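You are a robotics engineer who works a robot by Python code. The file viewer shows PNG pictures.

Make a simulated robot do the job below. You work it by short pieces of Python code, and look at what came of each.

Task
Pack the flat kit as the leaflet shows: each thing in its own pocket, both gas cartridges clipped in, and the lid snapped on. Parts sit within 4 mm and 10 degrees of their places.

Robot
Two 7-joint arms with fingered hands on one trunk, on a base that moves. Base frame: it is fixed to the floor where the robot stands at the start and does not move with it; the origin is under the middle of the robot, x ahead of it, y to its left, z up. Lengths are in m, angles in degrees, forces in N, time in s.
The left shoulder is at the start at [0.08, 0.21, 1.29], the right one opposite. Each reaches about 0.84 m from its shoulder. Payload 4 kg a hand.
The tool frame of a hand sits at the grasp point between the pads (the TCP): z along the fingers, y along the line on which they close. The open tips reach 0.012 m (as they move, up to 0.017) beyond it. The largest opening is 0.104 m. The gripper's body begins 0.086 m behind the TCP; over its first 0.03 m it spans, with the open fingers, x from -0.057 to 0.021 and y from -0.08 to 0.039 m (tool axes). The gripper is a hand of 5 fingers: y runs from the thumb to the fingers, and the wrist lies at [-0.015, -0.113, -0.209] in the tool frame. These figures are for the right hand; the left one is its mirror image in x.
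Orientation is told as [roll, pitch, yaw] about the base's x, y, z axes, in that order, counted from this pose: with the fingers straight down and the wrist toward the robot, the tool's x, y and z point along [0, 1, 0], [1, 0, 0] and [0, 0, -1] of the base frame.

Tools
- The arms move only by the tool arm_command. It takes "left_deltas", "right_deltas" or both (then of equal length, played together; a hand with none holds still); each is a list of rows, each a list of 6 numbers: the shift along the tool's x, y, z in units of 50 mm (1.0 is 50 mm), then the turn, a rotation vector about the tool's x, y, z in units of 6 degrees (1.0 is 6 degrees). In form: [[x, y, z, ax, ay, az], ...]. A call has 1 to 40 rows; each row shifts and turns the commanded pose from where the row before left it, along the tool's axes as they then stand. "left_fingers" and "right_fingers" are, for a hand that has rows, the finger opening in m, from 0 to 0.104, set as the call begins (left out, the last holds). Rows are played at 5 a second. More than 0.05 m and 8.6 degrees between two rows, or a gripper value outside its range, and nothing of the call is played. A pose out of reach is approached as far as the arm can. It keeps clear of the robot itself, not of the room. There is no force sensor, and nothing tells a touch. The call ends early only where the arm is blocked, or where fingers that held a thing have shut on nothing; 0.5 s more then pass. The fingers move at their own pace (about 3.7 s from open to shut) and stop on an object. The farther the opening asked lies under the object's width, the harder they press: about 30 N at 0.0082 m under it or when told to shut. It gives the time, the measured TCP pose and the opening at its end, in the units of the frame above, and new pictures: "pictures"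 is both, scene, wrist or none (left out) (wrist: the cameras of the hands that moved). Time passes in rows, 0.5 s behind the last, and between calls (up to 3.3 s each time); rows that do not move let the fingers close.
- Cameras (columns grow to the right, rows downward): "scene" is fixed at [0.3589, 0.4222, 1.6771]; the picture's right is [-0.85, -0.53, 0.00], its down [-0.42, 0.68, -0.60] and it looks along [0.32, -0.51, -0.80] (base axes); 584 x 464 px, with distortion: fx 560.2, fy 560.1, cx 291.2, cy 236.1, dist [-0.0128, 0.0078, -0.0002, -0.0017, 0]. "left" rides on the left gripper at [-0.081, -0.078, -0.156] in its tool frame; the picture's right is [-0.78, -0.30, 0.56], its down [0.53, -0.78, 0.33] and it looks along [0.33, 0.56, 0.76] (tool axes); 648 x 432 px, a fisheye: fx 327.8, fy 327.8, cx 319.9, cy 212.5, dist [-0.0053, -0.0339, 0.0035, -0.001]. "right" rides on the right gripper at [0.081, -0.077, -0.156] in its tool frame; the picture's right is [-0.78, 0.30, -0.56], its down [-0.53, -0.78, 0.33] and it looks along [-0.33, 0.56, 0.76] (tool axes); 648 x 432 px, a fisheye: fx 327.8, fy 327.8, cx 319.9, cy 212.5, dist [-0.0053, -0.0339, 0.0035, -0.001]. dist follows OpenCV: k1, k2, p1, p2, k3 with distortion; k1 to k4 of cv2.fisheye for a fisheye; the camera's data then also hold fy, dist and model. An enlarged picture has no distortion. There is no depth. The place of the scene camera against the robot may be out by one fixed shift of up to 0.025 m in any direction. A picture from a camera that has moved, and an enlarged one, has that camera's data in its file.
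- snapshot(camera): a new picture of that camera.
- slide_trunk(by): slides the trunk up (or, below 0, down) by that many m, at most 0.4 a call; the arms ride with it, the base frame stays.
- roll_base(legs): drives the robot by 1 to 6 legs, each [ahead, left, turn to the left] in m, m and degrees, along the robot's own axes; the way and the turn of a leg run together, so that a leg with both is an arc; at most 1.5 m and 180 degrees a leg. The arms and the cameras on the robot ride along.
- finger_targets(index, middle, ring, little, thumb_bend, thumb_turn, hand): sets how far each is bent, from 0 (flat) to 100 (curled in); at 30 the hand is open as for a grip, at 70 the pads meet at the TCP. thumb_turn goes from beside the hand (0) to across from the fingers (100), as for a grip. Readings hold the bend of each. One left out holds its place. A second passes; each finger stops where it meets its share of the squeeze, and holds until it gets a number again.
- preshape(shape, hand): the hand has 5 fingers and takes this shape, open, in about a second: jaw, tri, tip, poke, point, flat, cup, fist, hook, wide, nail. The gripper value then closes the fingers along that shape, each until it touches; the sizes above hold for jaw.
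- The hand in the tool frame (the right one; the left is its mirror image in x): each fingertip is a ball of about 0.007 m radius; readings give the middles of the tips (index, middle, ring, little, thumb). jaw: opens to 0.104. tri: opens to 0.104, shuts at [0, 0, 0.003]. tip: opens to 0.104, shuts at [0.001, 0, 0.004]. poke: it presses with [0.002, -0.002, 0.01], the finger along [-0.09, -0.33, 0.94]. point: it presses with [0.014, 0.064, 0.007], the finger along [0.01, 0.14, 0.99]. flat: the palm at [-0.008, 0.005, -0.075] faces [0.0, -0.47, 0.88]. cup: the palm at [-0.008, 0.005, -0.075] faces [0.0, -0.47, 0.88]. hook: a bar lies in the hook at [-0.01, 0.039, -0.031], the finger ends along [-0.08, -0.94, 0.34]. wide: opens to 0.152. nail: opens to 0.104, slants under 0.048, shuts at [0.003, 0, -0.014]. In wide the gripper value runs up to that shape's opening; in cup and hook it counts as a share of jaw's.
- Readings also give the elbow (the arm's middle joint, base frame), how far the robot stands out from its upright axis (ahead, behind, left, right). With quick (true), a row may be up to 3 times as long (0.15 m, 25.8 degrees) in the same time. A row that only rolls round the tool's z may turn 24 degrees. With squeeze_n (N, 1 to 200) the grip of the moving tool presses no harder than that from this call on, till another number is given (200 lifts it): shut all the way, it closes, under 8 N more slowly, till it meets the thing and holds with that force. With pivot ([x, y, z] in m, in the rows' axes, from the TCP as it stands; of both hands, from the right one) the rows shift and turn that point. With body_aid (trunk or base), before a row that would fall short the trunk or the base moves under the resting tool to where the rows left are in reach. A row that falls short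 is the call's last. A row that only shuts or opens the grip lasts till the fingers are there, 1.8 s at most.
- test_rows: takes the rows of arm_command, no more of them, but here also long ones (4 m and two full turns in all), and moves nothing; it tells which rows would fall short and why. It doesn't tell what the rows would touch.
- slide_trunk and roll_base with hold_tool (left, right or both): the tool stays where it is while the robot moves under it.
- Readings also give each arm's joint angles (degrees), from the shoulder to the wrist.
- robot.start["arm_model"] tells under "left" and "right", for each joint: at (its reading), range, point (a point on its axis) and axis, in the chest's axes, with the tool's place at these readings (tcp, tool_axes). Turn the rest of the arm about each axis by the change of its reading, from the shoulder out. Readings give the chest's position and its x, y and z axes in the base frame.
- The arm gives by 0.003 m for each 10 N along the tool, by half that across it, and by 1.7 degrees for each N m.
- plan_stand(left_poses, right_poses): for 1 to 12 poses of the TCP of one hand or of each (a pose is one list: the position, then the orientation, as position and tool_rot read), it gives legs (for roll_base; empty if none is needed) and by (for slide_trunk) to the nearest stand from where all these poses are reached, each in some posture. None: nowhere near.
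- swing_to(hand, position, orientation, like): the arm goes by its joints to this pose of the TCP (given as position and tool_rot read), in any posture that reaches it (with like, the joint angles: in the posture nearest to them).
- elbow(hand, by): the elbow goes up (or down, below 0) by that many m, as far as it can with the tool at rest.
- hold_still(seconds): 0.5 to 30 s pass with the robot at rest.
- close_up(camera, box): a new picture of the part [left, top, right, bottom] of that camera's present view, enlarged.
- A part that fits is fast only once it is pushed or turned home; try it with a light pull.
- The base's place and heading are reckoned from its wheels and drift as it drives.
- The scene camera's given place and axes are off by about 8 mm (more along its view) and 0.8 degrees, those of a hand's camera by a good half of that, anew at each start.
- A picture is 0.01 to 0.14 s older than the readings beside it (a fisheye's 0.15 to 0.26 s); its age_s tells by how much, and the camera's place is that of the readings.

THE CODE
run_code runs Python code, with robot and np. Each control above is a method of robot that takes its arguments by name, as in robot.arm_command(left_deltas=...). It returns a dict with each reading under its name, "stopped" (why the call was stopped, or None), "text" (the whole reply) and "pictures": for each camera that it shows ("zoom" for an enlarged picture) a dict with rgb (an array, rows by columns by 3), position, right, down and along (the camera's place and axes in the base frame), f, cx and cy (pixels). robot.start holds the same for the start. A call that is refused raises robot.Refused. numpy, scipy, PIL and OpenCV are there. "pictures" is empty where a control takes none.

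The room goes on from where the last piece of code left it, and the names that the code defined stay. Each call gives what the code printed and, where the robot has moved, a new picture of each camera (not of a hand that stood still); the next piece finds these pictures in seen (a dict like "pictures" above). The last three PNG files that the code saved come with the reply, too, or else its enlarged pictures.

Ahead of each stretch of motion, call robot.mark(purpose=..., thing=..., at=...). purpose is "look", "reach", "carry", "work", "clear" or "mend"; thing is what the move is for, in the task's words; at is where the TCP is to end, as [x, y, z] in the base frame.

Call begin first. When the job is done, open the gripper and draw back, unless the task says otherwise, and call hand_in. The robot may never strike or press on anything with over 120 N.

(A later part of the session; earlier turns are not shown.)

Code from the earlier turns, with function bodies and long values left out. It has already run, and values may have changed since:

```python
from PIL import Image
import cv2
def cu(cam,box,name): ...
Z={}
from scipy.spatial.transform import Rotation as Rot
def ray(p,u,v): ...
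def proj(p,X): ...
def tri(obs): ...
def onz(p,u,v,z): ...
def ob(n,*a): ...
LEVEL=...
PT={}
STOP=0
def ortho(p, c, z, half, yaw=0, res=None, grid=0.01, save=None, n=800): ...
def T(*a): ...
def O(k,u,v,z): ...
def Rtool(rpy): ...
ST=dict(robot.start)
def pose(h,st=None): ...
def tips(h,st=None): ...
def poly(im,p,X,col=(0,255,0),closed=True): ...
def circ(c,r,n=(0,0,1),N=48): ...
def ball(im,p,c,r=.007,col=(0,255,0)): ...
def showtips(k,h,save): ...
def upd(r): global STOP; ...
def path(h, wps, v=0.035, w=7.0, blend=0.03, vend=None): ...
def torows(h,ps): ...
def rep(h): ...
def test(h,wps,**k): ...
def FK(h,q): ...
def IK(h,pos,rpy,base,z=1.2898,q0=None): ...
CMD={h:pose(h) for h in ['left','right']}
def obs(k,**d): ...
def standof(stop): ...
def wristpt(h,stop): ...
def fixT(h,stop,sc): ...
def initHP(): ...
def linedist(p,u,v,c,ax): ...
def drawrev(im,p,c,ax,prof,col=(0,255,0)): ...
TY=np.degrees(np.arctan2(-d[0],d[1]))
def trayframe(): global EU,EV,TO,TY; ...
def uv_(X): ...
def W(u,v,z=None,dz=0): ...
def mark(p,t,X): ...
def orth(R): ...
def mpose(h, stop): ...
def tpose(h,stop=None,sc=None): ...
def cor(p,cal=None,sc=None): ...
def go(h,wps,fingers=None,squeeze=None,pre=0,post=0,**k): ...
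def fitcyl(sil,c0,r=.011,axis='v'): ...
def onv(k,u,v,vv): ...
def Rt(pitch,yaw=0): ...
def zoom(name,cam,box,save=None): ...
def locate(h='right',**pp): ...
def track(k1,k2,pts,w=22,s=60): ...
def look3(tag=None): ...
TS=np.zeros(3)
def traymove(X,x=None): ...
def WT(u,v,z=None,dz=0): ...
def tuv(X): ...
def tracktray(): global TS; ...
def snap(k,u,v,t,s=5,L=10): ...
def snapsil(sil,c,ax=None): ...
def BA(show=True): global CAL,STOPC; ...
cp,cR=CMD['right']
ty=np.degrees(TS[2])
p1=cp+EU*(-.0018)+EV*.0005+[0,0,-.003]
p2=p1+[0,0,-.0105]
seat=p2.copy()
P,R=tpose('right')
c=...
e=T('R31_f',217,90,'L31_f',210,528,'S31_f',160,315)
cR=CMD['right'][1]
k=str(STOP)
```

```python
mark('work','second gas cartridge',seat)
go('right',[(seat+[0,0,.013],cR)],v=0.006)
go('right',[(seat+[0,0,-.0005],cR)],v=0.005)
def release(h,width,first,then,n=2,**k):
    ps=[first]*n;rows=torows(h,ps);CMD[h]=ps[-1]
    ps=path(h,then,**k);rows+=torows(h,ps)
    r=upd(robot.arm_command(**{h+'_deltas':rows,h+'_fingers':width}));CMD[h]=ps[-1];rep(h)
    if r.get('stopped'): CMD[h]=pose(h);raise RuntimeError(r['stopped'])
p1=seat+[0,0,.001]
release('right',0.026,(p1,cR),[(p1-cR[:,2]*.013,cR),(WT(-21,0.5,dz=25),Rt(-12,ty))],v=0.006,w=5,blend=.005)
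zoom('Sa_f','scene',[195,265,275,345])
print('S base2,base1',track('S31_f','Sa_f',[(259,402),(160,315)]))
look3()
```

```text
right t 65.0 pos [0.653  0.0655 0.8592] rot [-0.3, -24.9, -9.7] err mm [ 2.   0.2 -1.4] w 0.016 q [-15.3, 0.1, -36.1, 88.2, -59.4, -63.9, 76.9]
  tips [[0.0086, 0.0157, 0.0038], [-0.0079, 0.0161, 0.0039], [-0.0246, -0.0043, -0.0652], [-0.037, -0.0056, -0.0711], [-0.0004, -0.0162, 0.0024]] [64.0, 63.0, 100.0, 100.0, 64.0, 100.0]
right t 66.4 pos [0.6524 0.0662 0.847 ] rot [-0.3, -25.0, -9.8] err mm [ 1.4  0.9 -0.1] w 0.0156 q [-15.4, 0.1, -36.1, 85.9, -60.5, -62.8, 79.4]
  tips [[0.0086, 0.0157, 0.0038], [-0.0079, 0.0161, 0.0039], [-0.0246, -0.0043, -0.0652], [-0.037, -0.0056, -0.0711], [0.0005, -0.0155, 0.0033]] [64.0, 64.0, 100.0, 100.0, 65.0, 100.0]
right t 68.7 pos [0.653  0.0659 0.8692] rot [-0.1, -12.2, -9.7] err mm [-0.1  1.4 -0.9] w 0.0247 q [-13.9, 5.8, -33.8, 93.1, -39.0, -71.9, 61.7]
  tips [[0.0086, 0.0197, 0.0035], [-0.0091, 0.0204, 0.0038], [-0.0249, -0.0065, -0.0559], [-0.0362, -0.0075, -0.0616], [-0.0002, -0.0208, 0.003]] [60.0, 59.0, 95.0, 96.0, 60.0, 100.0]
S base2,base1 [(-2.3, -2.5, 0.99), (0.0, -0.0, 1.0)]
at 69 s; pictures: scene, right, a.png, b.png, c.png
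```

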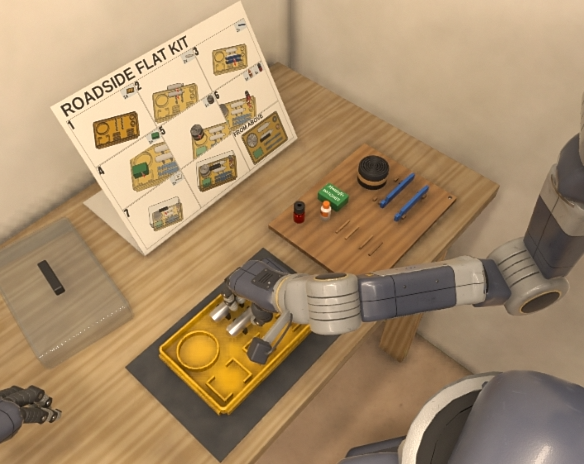

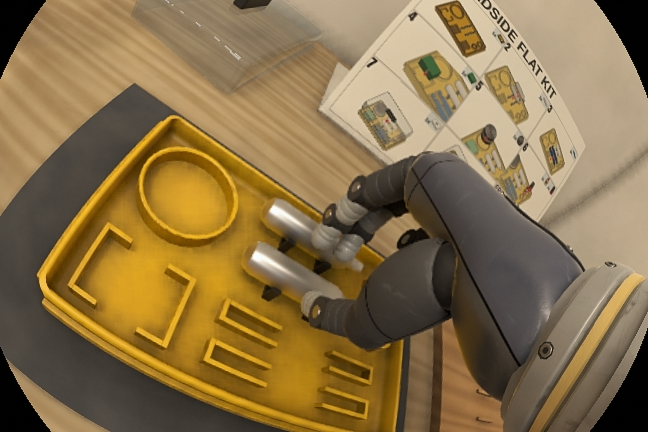

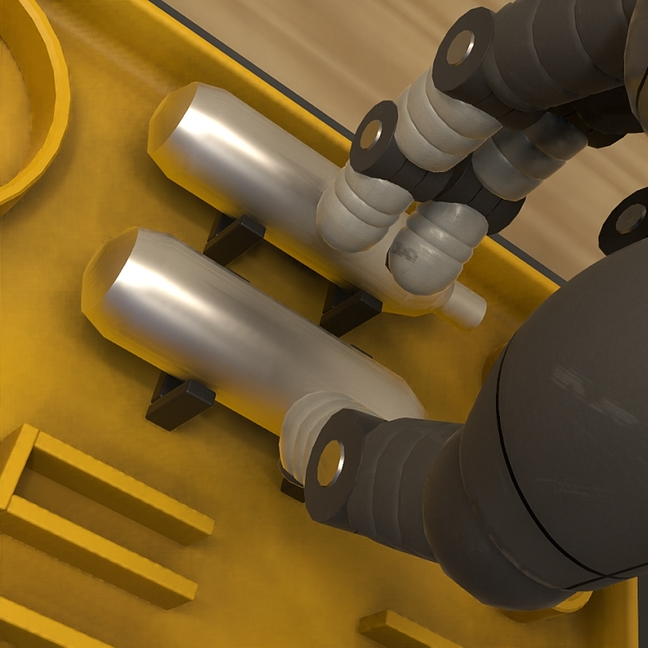

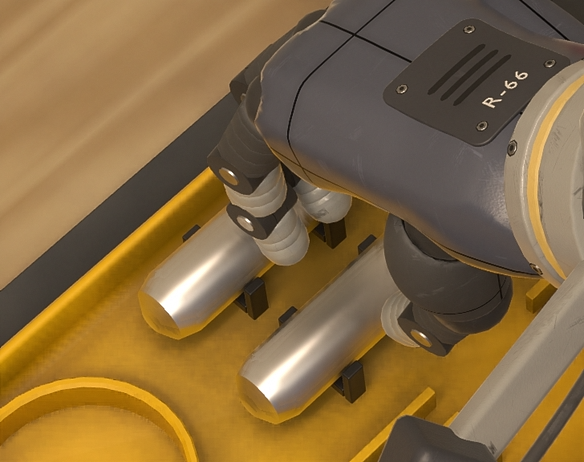

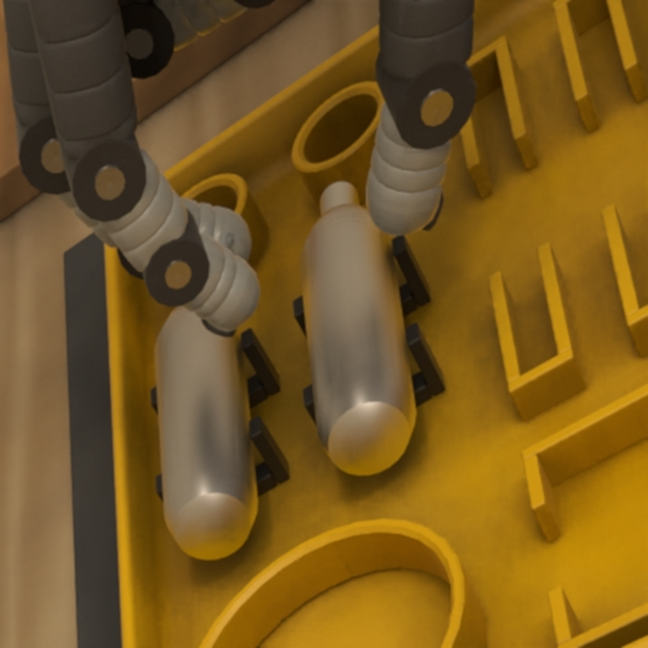

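```python
p=WT(-20.7,0.5,z=.8533)
mark('work','second gas cartridge',p)
go('right',[(p,Rt(-12,ty))],fingers=0.0,squeeze=25,pre=5,v=0.004,post=2);print(STOP)
zoom('Lp_f','left',[315,0,405,80],'c');zoom('Sp_f','scene',[195,265,275,345])
print('S base2,base1',track('Sa_f','Sp_f',[(259,402),(160,315)]))
go('right',[(WT(-23,0.5,dz=22),Rt(-17,ty))],v=0.008)
gp=seat+[0,0,.0007]
go('right',[(gp-cR[:,2]*.014,cR),(gp,cR)],fingers=0.026,pre=3,v=0.006,w=4,blend=.004)
go('right',[],fingers=0.0,squeeze=12,post=2);print(STOP)
zoom('Rq_f','right',[225,175,405,355],'a');zoom('Sq_f','scene',[195,265,275,345],'b');zoom('Lq_f','left',[315,0,405,80])
print('S base2,base1',track('Sa_f','Sq_f',[(259,402),(160,315)]))
```

```text
right t 72.6 pos [0.654  0.0657 0.8634] rot [0.0, -12.6, -9.5] err mm [ 0.6  1.2 10.1] w 0.0 q [-13.8, 5.7, -33.7, 91.5, -39.7, -70.1, 62.7]
  tips [[0.0093, 0.0007, 0.0032], [-0.0086, 0.0027, 0.0035], [-0.0249, -0.0061, -0.0605], [-0.0362, -0.0062, -0.0677], [-0.0002, -0.0052, 0.0031]] [71.0, 71.0, 99.0, 100.0, 70.0, 100.0]
37
S base2,base1 [(-1.0, 0.2, 1.0), (-0.1, 0.1, 1.0)]
right t 73.8 pos [0.6508 0.0655 0.8664] rot [0.0, -16.9, -9.7] err mm [-0.4  0.6 -0.7] w 0.0 q [-14.6, 3.2, -34.6, 92.1, -46.3, -68.4, 66.7]
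  tips [[0.0092, 0.0028, 0.0041], [-0.0086, 0.0031, 0.0028], [-0.0256, -0.0055, -0.0586], [-0.0368, -0.0076, -0.0656], [-0.0001, -0.0041, 0.0024]] [71.0, 71.0, 98.0, 98.0, 70.0, 100.0]
right t 76.7 pos [0.6516 0.0656 0.8487] rot [-0.5, -24.9, -9.6] err mm [0.6 0.3 0.4] w 0.0258 q [-15.7, 0.3, -35.8, 86.1, -60.2, -63.0, 78.9]
  tips [[0.0092, 0.0193, 0.0038], [-0.0082, 0.02, 0.0045], [-0.0256, -0.0073, -0.0563], [-0.0365, -0.0081, -0.0618], [0.0005, -0.0207, 0.0032]] [60.0, 60.0, 95.0, 96.0, 60.0, 100.0]
right t 78.2 pos [0.6517 0.0658 0.8484] rot [-0.3, -25.0, -9.7] err mm [0.7 0.5 0.1] w 0.0188 q [-15.7, 0.2, -35.8, 86.1, -60.4, -62.9, 79.0]
  tips [[0.0097, 0.0162, 0.0042], [-0.0081, 0.0165, 0.0035], [-0.0235, -0.0072, -0.0634], [-0.0361, -0.0059, -0.0685], [0.0003, -0.0156, 0.0026]] [63.0, 64.0, 100.0, 100.0, 62.0, 100.0]
40
S base2,base1 [(-1.4, 0.3, 1.0), (-0.1, 0.1, 1.0)]
at 78 s; pictures: scene, right, c.png, a.png, b.png
```

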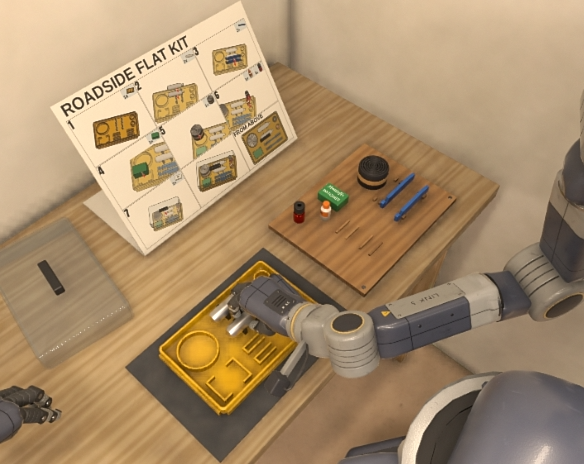

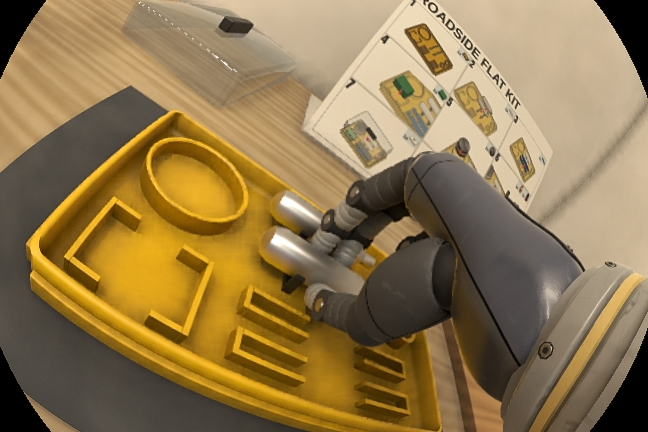

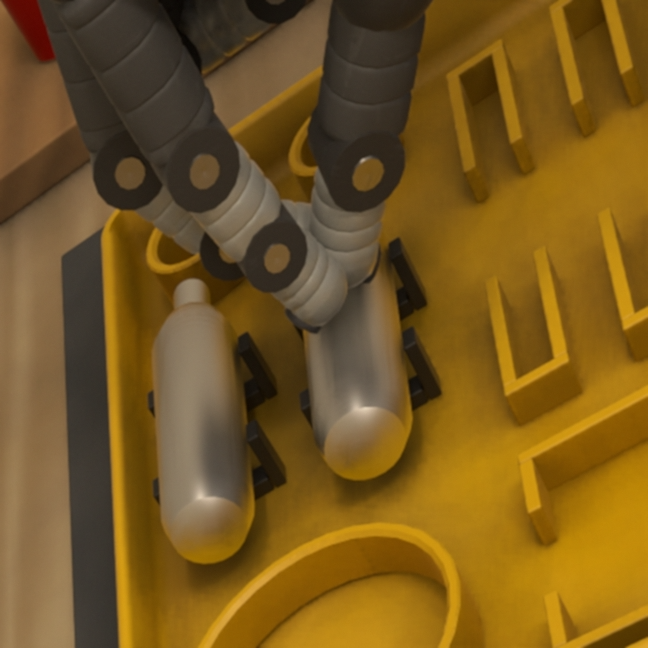

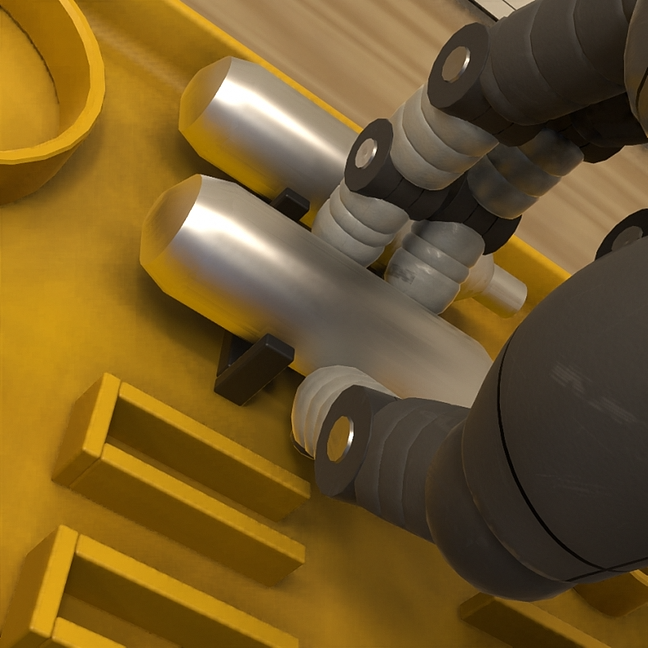

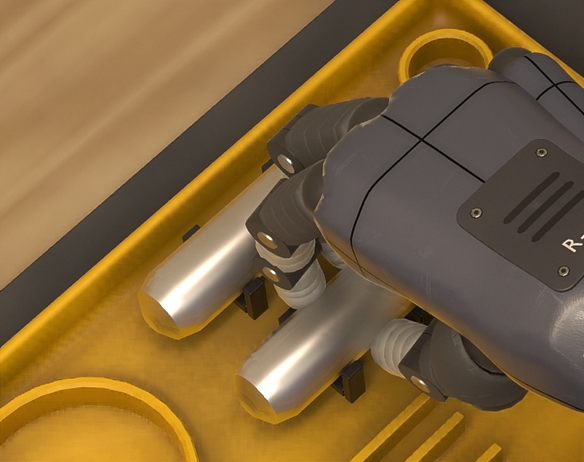

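```python
go('right',[(gp+[0,0,.003],cR)],v=0.003,post=1);print(STOP)
look3();k=str(STOP)
print('S base2,base1,ring,prongs',track('Sq_f','S%s_f'%k,[(259,402),(160,315),(100,390),(255,300),(355,380)]))
print('L base2,neck2,base1,prongs',track('Lq_f','L%s_f'%k,[(371,455),(335,200),(210,545),(425,370),(275,465)]))
```

```text
right t 79.5 pos [0.6515 0.066  0.8487] rot [-0.1, -25.0, -9.8] err mm [ 0.5  0.7 -2.6] w 0.0182 q [-15.7, 0.2, -35.8, 86.3, -60.3, -63.1, 78.9]
  tips [[0.0091, 0.0155, 0.0045], [-0.0085, 0.0144, 0.0031], [-0.0255, -0.0039, -0.0656], [-0.0375, -0.006, -0.07], [0.0003, -0.0175, 0.0032]] [64.0, 64.0, 100.0, 100.0, 63.0, 100.0]
41
S base2,base1,ring,prongs [(0.8, 1.4, 1.0), (0.8, 1.3, 1.0), (4.0, 1.8, 0.97), (1.2, 1.0, 0.98), (1.2, 1.3, 0.99)]
L base2,neck2,base1,prongs [(3.3, -1.7, 1.0), (2.7, -2.4, 1.0), (2.8, -1.6, 1.0), (2.8, -1.8, 1.0), (2.5, -1.8, 0.99)]
at 79 s; pictures: scene, a.png, b.png, c.png
```

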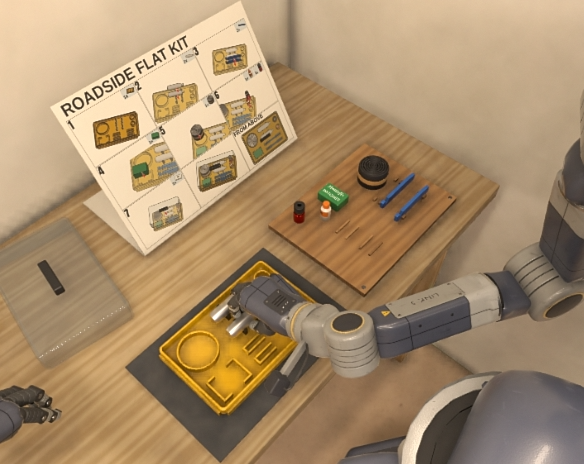

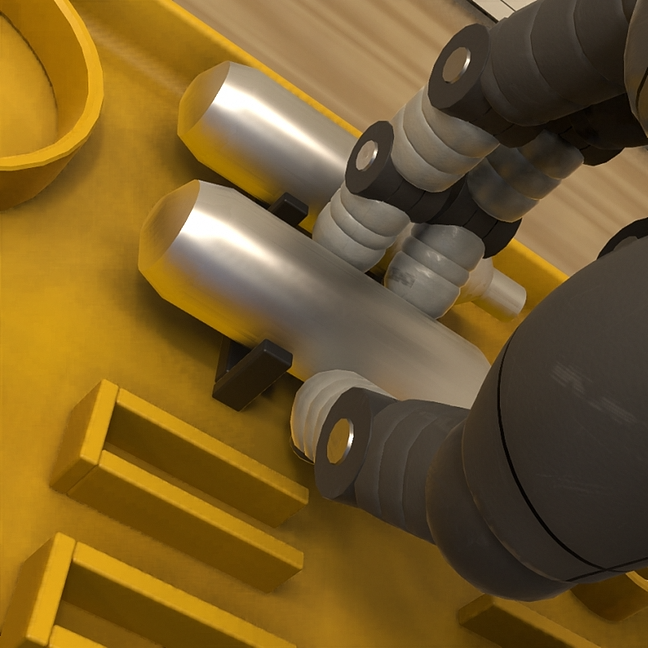

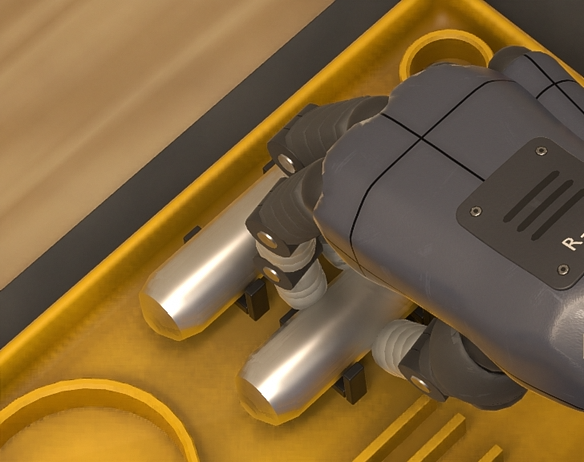

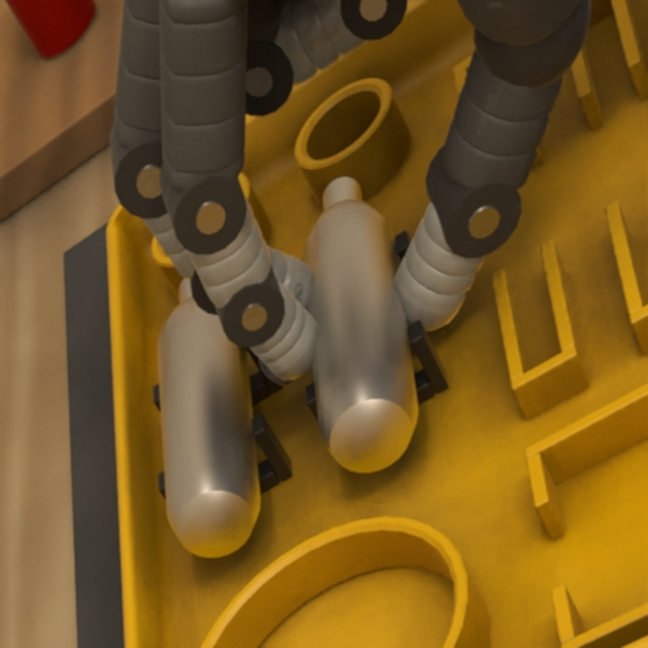

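```python
def TU(*a):
    X,e=T(*a);return uv_(X).round(1),e
print('near hook top',TU('S_l',256,364,'R_l',126,194),'top start',TU('S_l',287,331,'R_l',182,255),'tip',TU('S_l',474,153,'R_l',504,561))
print('far hook top',TU('S_l',152,265,'R_l',250,96),'top start',TU('S_l',184,235,'R_l',305,154),'tip',TU('S_l',371,64,'R_l',603,448))
print({n:uv_(PT[n]).round(1) for n in['glue','infl','tube','boxNL','screwL','screwR','boardNL','boardFL']})
c=W(-40,-398)
ortho(Z['S_l'],c,TO[2]+.007,.07,TY,save='a');ortho(Z['R_l'],c,TO[2]+.007,.07,TY,save='b')
def side(k,u,v0,half,save,z0=0,n=900,fr=W):
    p=cor(Z[k]);res=2*half/n;jj,ii=np.meshgrid(np.arange(n),np.arange(n//2))
    ev=(fr(u,1000)-fr(u,0))
    X=fr(u,v0,dz=z0)+((n/2-jj)*res/1000)[...,None]*ev+((n/4-ii)*res/1000)[...,None]*np.array([0,0,1.])
    uv=proj(p,X.reshape(-1,3)).reshape(n//2,n,2).astype(np.float32);im=cv2.remap(p['rgb'],uv[...,0],uv[...,1],cv2.INTER_CUBIC);ov=im.copy()
    for g in range(-int(half/10),int(half/10)+1):
        t=int(n/2-g*10/res);s=int(n/4-g*10/res);cv2.line(ov,(t,0),(t,n),(255,255,255));cv2.line(ov,(0,s),(n,s),(255,255,255))
    im=cv2.addWeighted(im,.7,ov,.3,0)
    for g in range(-int(half/10),int(half/10)+1):
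        cv2.putText(im,str(int(v0+g*10)),(int(n/2-g*10/res)-10,12),0,.35,(0,255,255));cv2.putText(im,str(int(z0+g*10)),(2,int(n/4-g*10/res)+4),0,.35,(0,255,255))
    if save: Image.fromarray(im).save(save+'.png')
    return im
side('R_l',-82.3,-398,70,'c');
```

```text
near hook top (array([ -79.5, -342.8,   10.2]), array([0.2, 0.2])) top start (array([ -78.5, -358.9,    7.5]), array([0.3, 0.3])) tip (array([ -78.1, -447.9,    3.8]), array([0.1, 0.1]))
far hook top (array([ -40.3, -351.4,   10.4]), array([0.3, 0.3])) top start (array([ -39.3, -367.7,    7.9]), array([0.2, 0.2])) tip (array([ -39. , -456.1,    4.4]), array([0.1, 0.1]))
{'glue': array([  26.8, -258.7,   32.1]), 'infl': array([  61.3, -222.2,   32. ]), 'tube': array([  20.1, -398.5,   30.3]), 'boxNL': array([  19.6, -285.3,   10.1]), 'screwL': array([-123.3, -183.8,  -11. ]), 'screwR': array([-122.9, -464.3,  -11. ]), 'boardNL': array([-134. , -174.3,   -9. ]), 'boardFL': array([  95.9, -174.1,  -11.1])}
at 79 s; pictures: a.png, b.png, c.png
```

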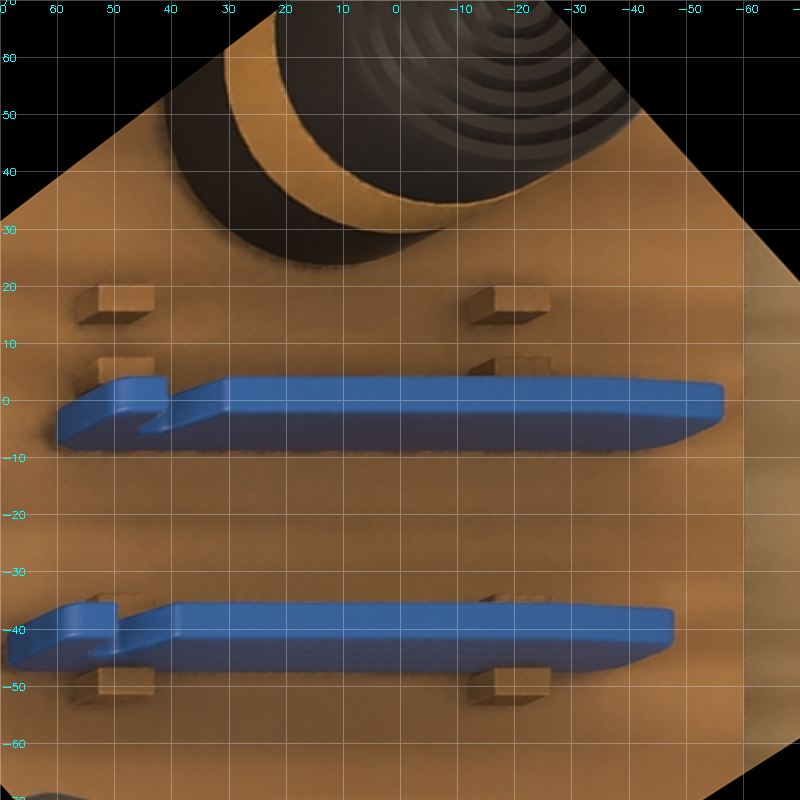

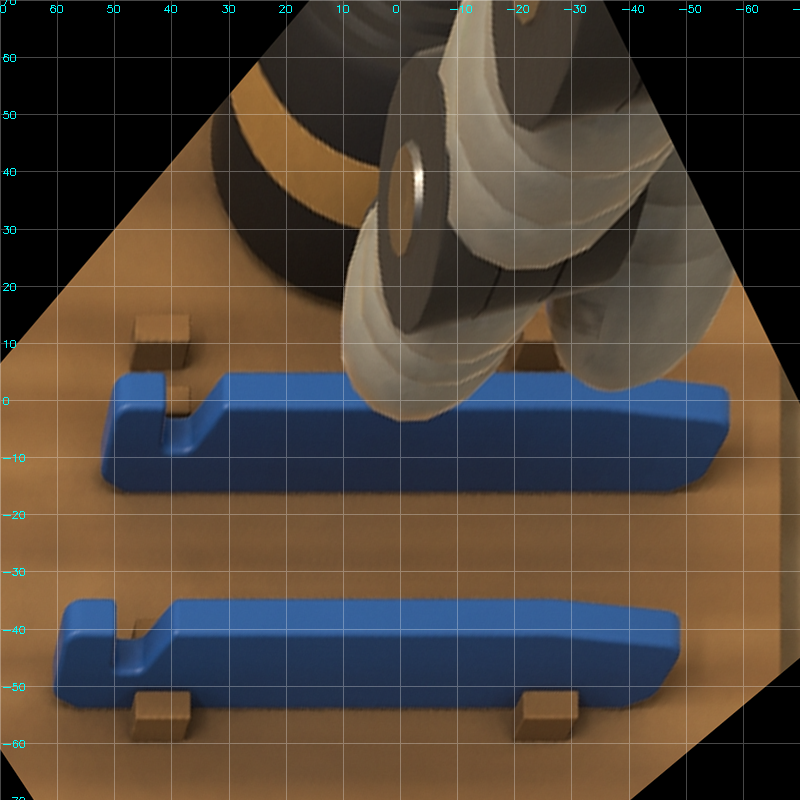

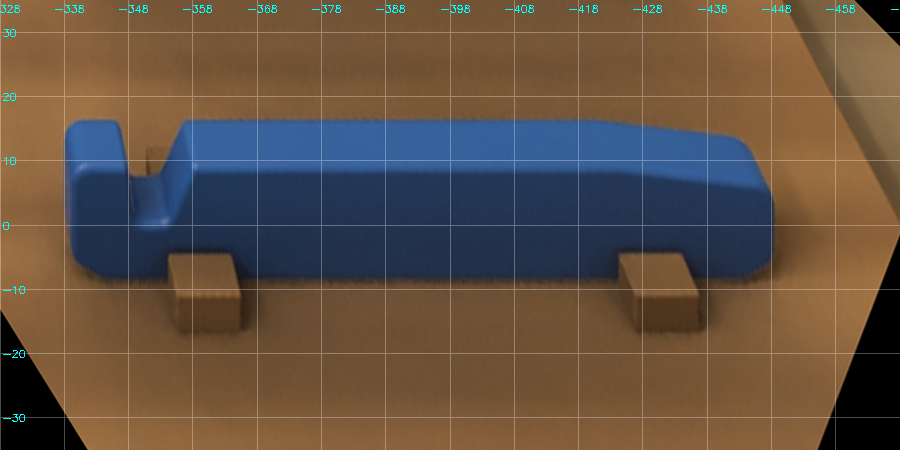

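```python
mark('clear','second gas cartridge',gp+[0,0,.03])
go('right',[(gp+[0,0,.0005],cR)],v=0.003)
p1=gp+[0,0,.001]
release('right',0.026,(p1,cR),[(p1-cR[:,2]*.03,cR)],v=0.012)
gl=W(-79,-393,dz=6)
mark('reach','first tyre lever',gl)
go('right',[(W(-50,-50,z=.9),Rt(-20)),(gl+[0,0,.05],Rt(0)),(gl+[0,0,.022],Rt(0))],fingers=0.018,v=0.04,post=2);print(STOP)
zoom('R%d_f'%STOP,'right',[205,175,405,375],'a');zoom('R%d_b'%STOP,'right',[130,60,380,300],'b');tracktray();zoom('S%d_l'%STOP,'scene',[365,165,440,228],'c');
```

```text
right t 80.1 pos [0.6512 0.0656 0.8489] rot [-0.1, -25.1, -9.8] err mm [0.2 0.3 0.1] w 0.0182 q [-15.8, 0.2, -35.8, 86.1, -60.5, -63.0, 79.3]
  tips [[0.0083, 0.0151, 0.0035], [-0.0085, 0.0144, 0.0031], [-0.0255, -0.0039, -0.0656], [-0.0375, -0.006, -0.07], [0.0003, -0.0175, 0.0032]] [64.0, 64.0, 100.0, 100.0, 63.0, 100.0]
right t 82.4 pos [0.6395 0.0684 0.8757] rot [-0.2, -25.1, -9.6] err mm [ 1.   1.  -0.8] w 0.0263 q [-16.5, -1.1, -36.4, 92.2, -59.4, -66.7, 75.0]
  tips [[0.0094, 0.0201, 0.0037], [-0.0084, 0.0205, 0.0044], [-0.0252, -0.0073, -0.0556], [-0.0371, -0.0079, -0.0618], [-0.0002, -0.0209, 0.0036]] [60.0, 60.0, 95.0, 96.0, 60.0, 100.0]
right t 85.5 pos [ 0.5294 -0.3127  0.8726] rot [0.0, -0.1, -9.4] err mm [-0.3  0.6 -0.5] w 0.0179 q [-11.1, -18.4, 51.3, 112.4, 31.7, -67.1, -28.9]
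  tips [[0.0093, 0.0155, 0.0042], [-0.0089, 0.0163, 0.0043], [-0.0252, -0.0073, -0.0556], [-0.0364, -0.0078, -0.0625], [-0.0006, -0.0167, 0.0032]] [63.0, 63.0, 95.0, 96.0, 63.0, 100.0]
44
tray shift [-0.04 -0.67] -0.49 n ['pFL', 'pNL', 'pNR', 'l1NL', 'l2FL', 'l2NL', 'l1FR', 'l1NR', 'l2FR', 'l2NR'] maxres 0.2
at 86 s; pictures: scene, right, a.png, b.png, c.png
```

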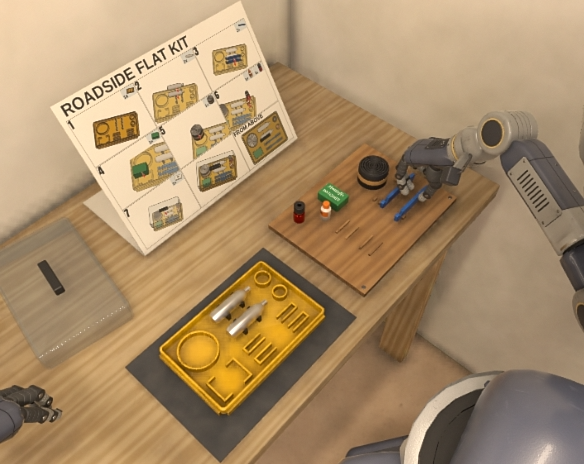

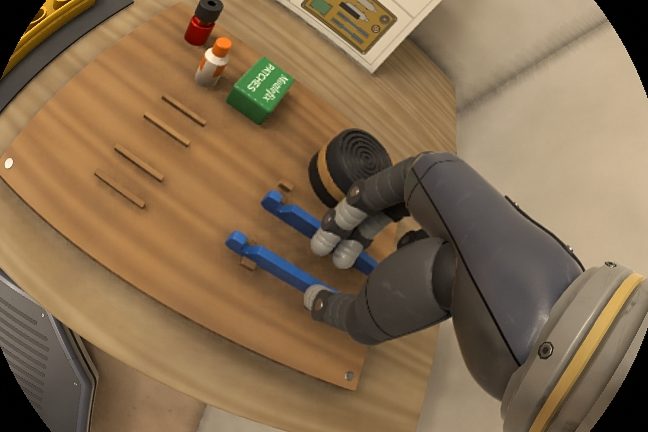

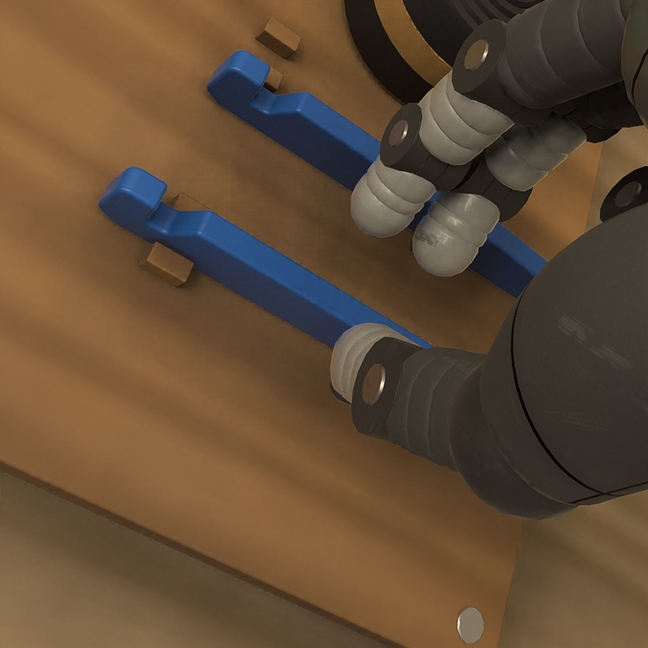

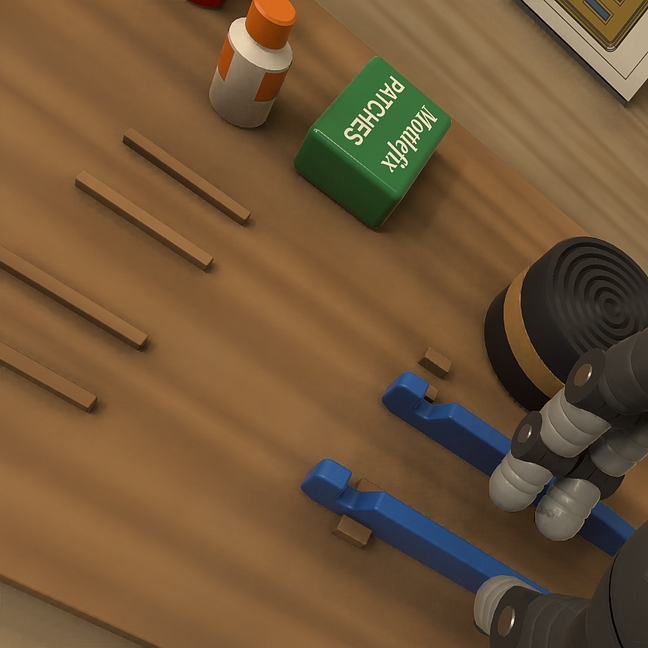

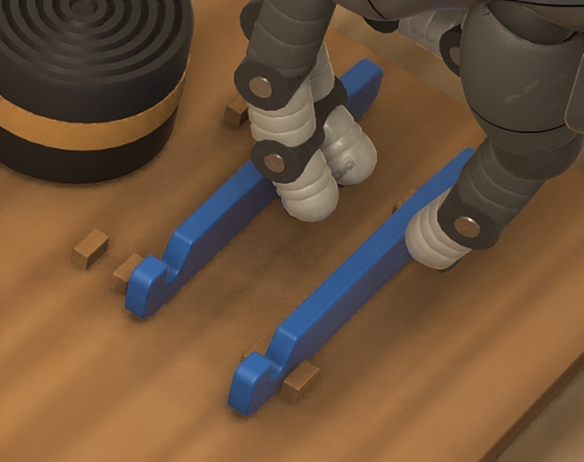

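```python
locate(R44_f=dict(screwR=(470,624)),R44_b=dict(tube=(610,307),glue=(275,10)))
print('cmd',uv_(CMD['right'][0]))
LP=np.array([(0,3),(4,0),(104,0),(110,4),(110,14),(87,17),(20,17),(15.5,9),(10,9),(10,17),(2,17),(0,15)],float)
def levpts(c,R):
    # c: middle of the top edge; R columns u,v,z
    return [[c+R@np.array([t,55-s,h-17])/1000 for s,h in LP] for t in(-3.3,3.3)]
def drawlev(im,p,c,R,col=(0,255,0)):
    A,B=levpts(c,R);poly(im,p,A,col);poly(im,p,B,(255,255,0))
def RT(ty=0): return Rot.from_euler('z',TY+ty,degrees=True).as_matrix()
for k,nm in(('R44_f','a'),('S44_l','b')):
    p=cor(Z[k]);im=p['rgb'].copy();drawlev(im,p,W(-78.4,-393,dz=7.7),RT());drawlev(im,p,W(-39,-401.5,dz=7.7),RT())
    P,R=tpose('right')
    for t in np.array(ST['right_fingertips'])[[0,1,4]]: ball(im,p,P+R@t,.006,(255,0,0))
    Image.fromarray(im).save(nm+'.png')
```

```text
locate res [-0.1 -0.5  2.   2.3 -0.9 -0.6] tcp [ -79.6 -393.5   29.7] rot [ 0.   -0.15 -0.01]
cmd [ -79. -393.   28.]
at 86 s; pictures: a.png, b.png
```

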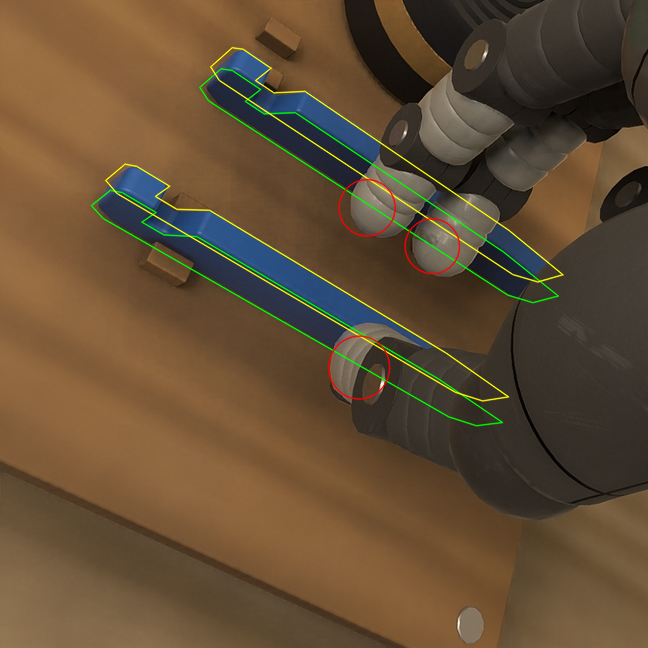

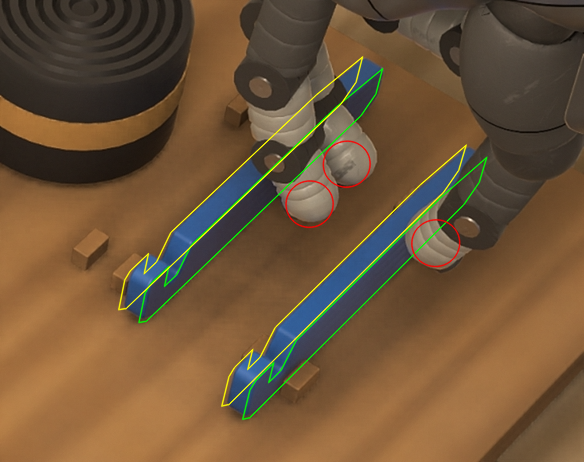

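```python
gl=W(-77.9,-393.3,dz=4.0)
go('right',[(gl,Rt(0))],v=0.008)
go('right',[],fingers=0.0,squeeze=9,post=2)
zoom('Rg_f','right',[205,175,405,375],'a')
assert ST['right_width']>0.001
mark('carry','first tyre lever',WT(-83.3,-17,dz=0))
go('right',[(gl+[0,0,.022],Rt(0))],v=0.008,post=1);print(STOP)
zoom('R%d_f'%STOP,'right',[205,175,405,375],'b');zoom('S%d_l'%STOP,'scene',[365,165,440,228],'c');
```

```text
right t 87.0 pos [ 0.5311 -0.3143  0.8493] rot [-0.1, -0.1, -9.4] err mm [ 0.3 -0.6  0.2] w 0.0179 q [-10.9, -19.3, 49.1, 108.4, 31.9, -62.0, -29.6]
  tips [[0.0093, 0.0155, 0.0042], [-0.0089, 0.0163, 0.0043], [-0.0252, -0.0073, -0.0556], [-0.0364, -0.0078, -0.0625], [-0.0006, -0.0167, 0.0032]] [63.0, 63.0, 95.0, 96.0, 63.0, 100.0]
right t 88.7 pos [ 0.5312 -0.3143  0.8495] rot [-0.1, -0.1, -9.4] err mm [ 0.4 -0.6  0.4] w 0.0032 q [-10.9, -19.3, 49.1, 108.4, 31.9, -62.0, -29.6]
  tips [[0.0087, 0.0084, 0.0044], [-0.0083, 0.0064, 0.004], [-0.0233, -0.0067, -0.0619], [-0.0354, -0.0071, -0.0682], [-0.0004, -0.0094, 0.0033]] [69.0, 70.0, 100.0, 100.0, 68.0, 100.0]
right t 90.3 pos [ 0.532  -0.3135  0.8719] rot [-0.1, -0.1, -9.4] err mm [1.2 0.2 0.8] w 0.0035 q [-11.0, -17.9, 51.2, 111.8, 31.3, -67.0, -29.2]
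  tips [[0.009, 0.0078, 0.0037], [-0.0083, 0.0064, 0.004], [-0.0251, -0.0039, -0.0654], [-0.0371, -0.0063, -0.0702], [0.0, -0.0103, 0.0028]] [70.0, 70.0, 100.0, 100.0, 68.0, 100.0]
47
at 90 s; pictures: scene, right, a.png, b.png, c.png
```

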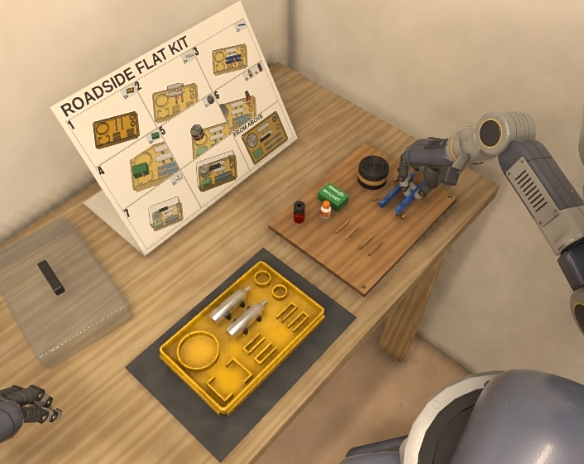

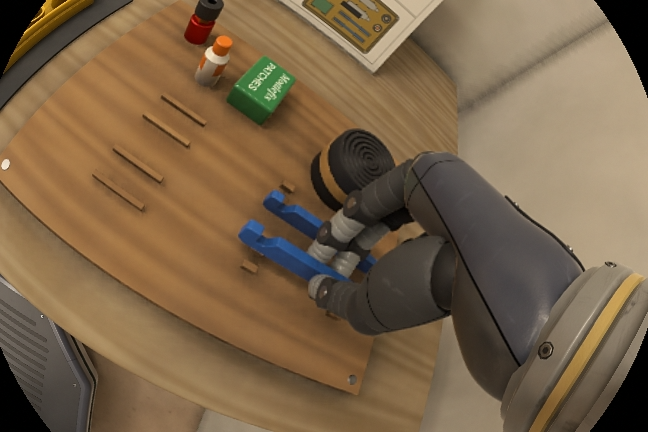

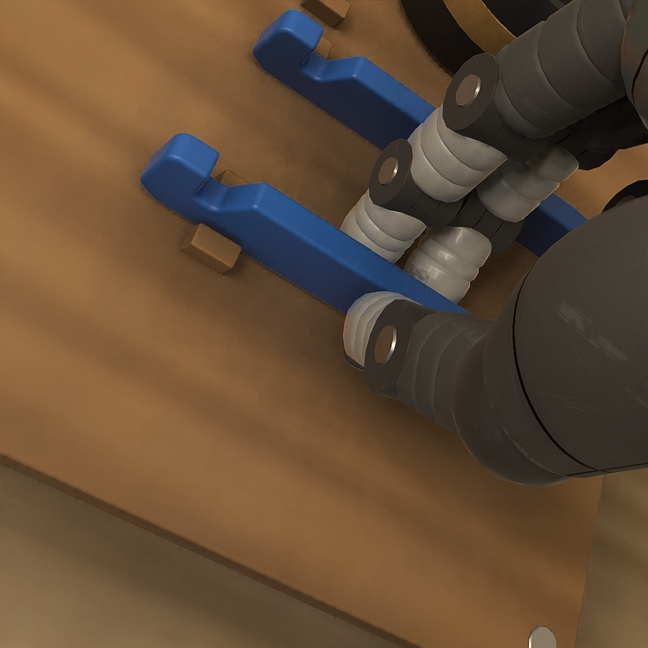

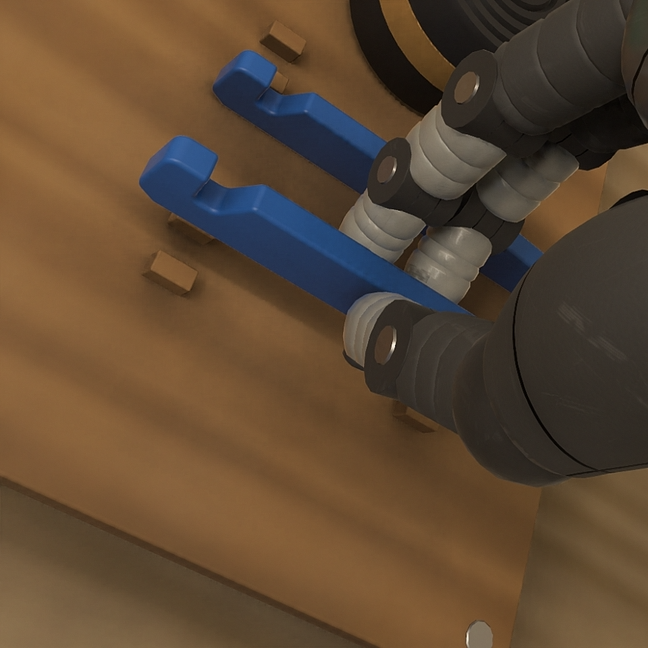

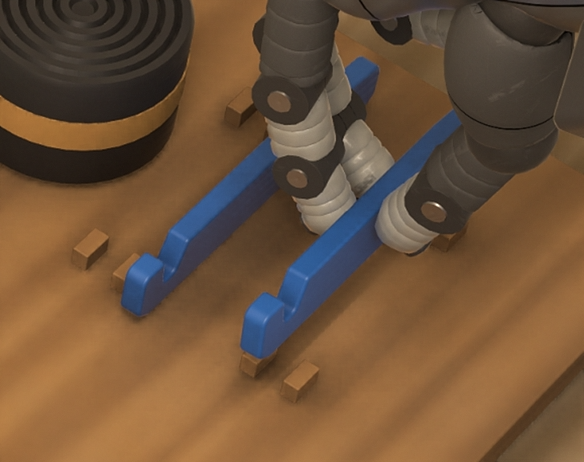

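```python
ty=np.degrees(TS[2])
print({n:tuv(PT[n]).round(1) for n in LEVEL[1]})
go('right',[(W(-80,-340,dz=40),Rt(0)),(WT(-83,-17,dz=40),Rt(0,ty)),(WT(-83,-17,dz=13),Rt(0,ty))],v=0.035,blend=.025,post=2);print(STOP)
def lookL():
    zoom('R%d_f'%STOP,'right',[205,175,405,375],'a');zoom('S%d_f'%STOP,'scene',[230,290,330,380],'b');zoom('L%d_f'%STOP,'left',[365,0,455,80],'c')
lookL()
```

```text
{'l1FL': array([-49.8,  41.9,  -7.1]), 'l1NL': array([-64. ,  42. ,  -7.1]), 'l2FL': array([-75.9,  41.9,  -7. ]), 'l2NL': array([-90.1,  42. ,  -7. ]), 'l1FR': array([-49.9, -75.8,  -6.8]), 'l1NR': array([-64.1, -75.8,  -7.1]), 'l2FR': array([-75.9, -75.9,  -7. ]), 'l2NR': array([-90. , -75.7,  -7.2])}
right t 93.6 pos [0.5873 0.059  0.856 ] rot [-0.3, 0.2, -10.0] err mm [-0.8  0.7 -2.1] w 0.0035 q [-26.4, 0.9, -20.7, 99.9, -30.5, -80.1, 56.7]
  tips [[0.009, 0.0078, 0.0037], [-0.0083, 0.0064, 0.004], [-0.0251, -0.0039, -0.0654], [-0.0371, -0.0063, -0.0702], [0.0, -0.0103, 0.0028]] [70.0, 70.0, 100.0, 100.0, 68.0, 100.0]
48
at 94 s; pictures: scene, right, a.png, b.png, c.png
```

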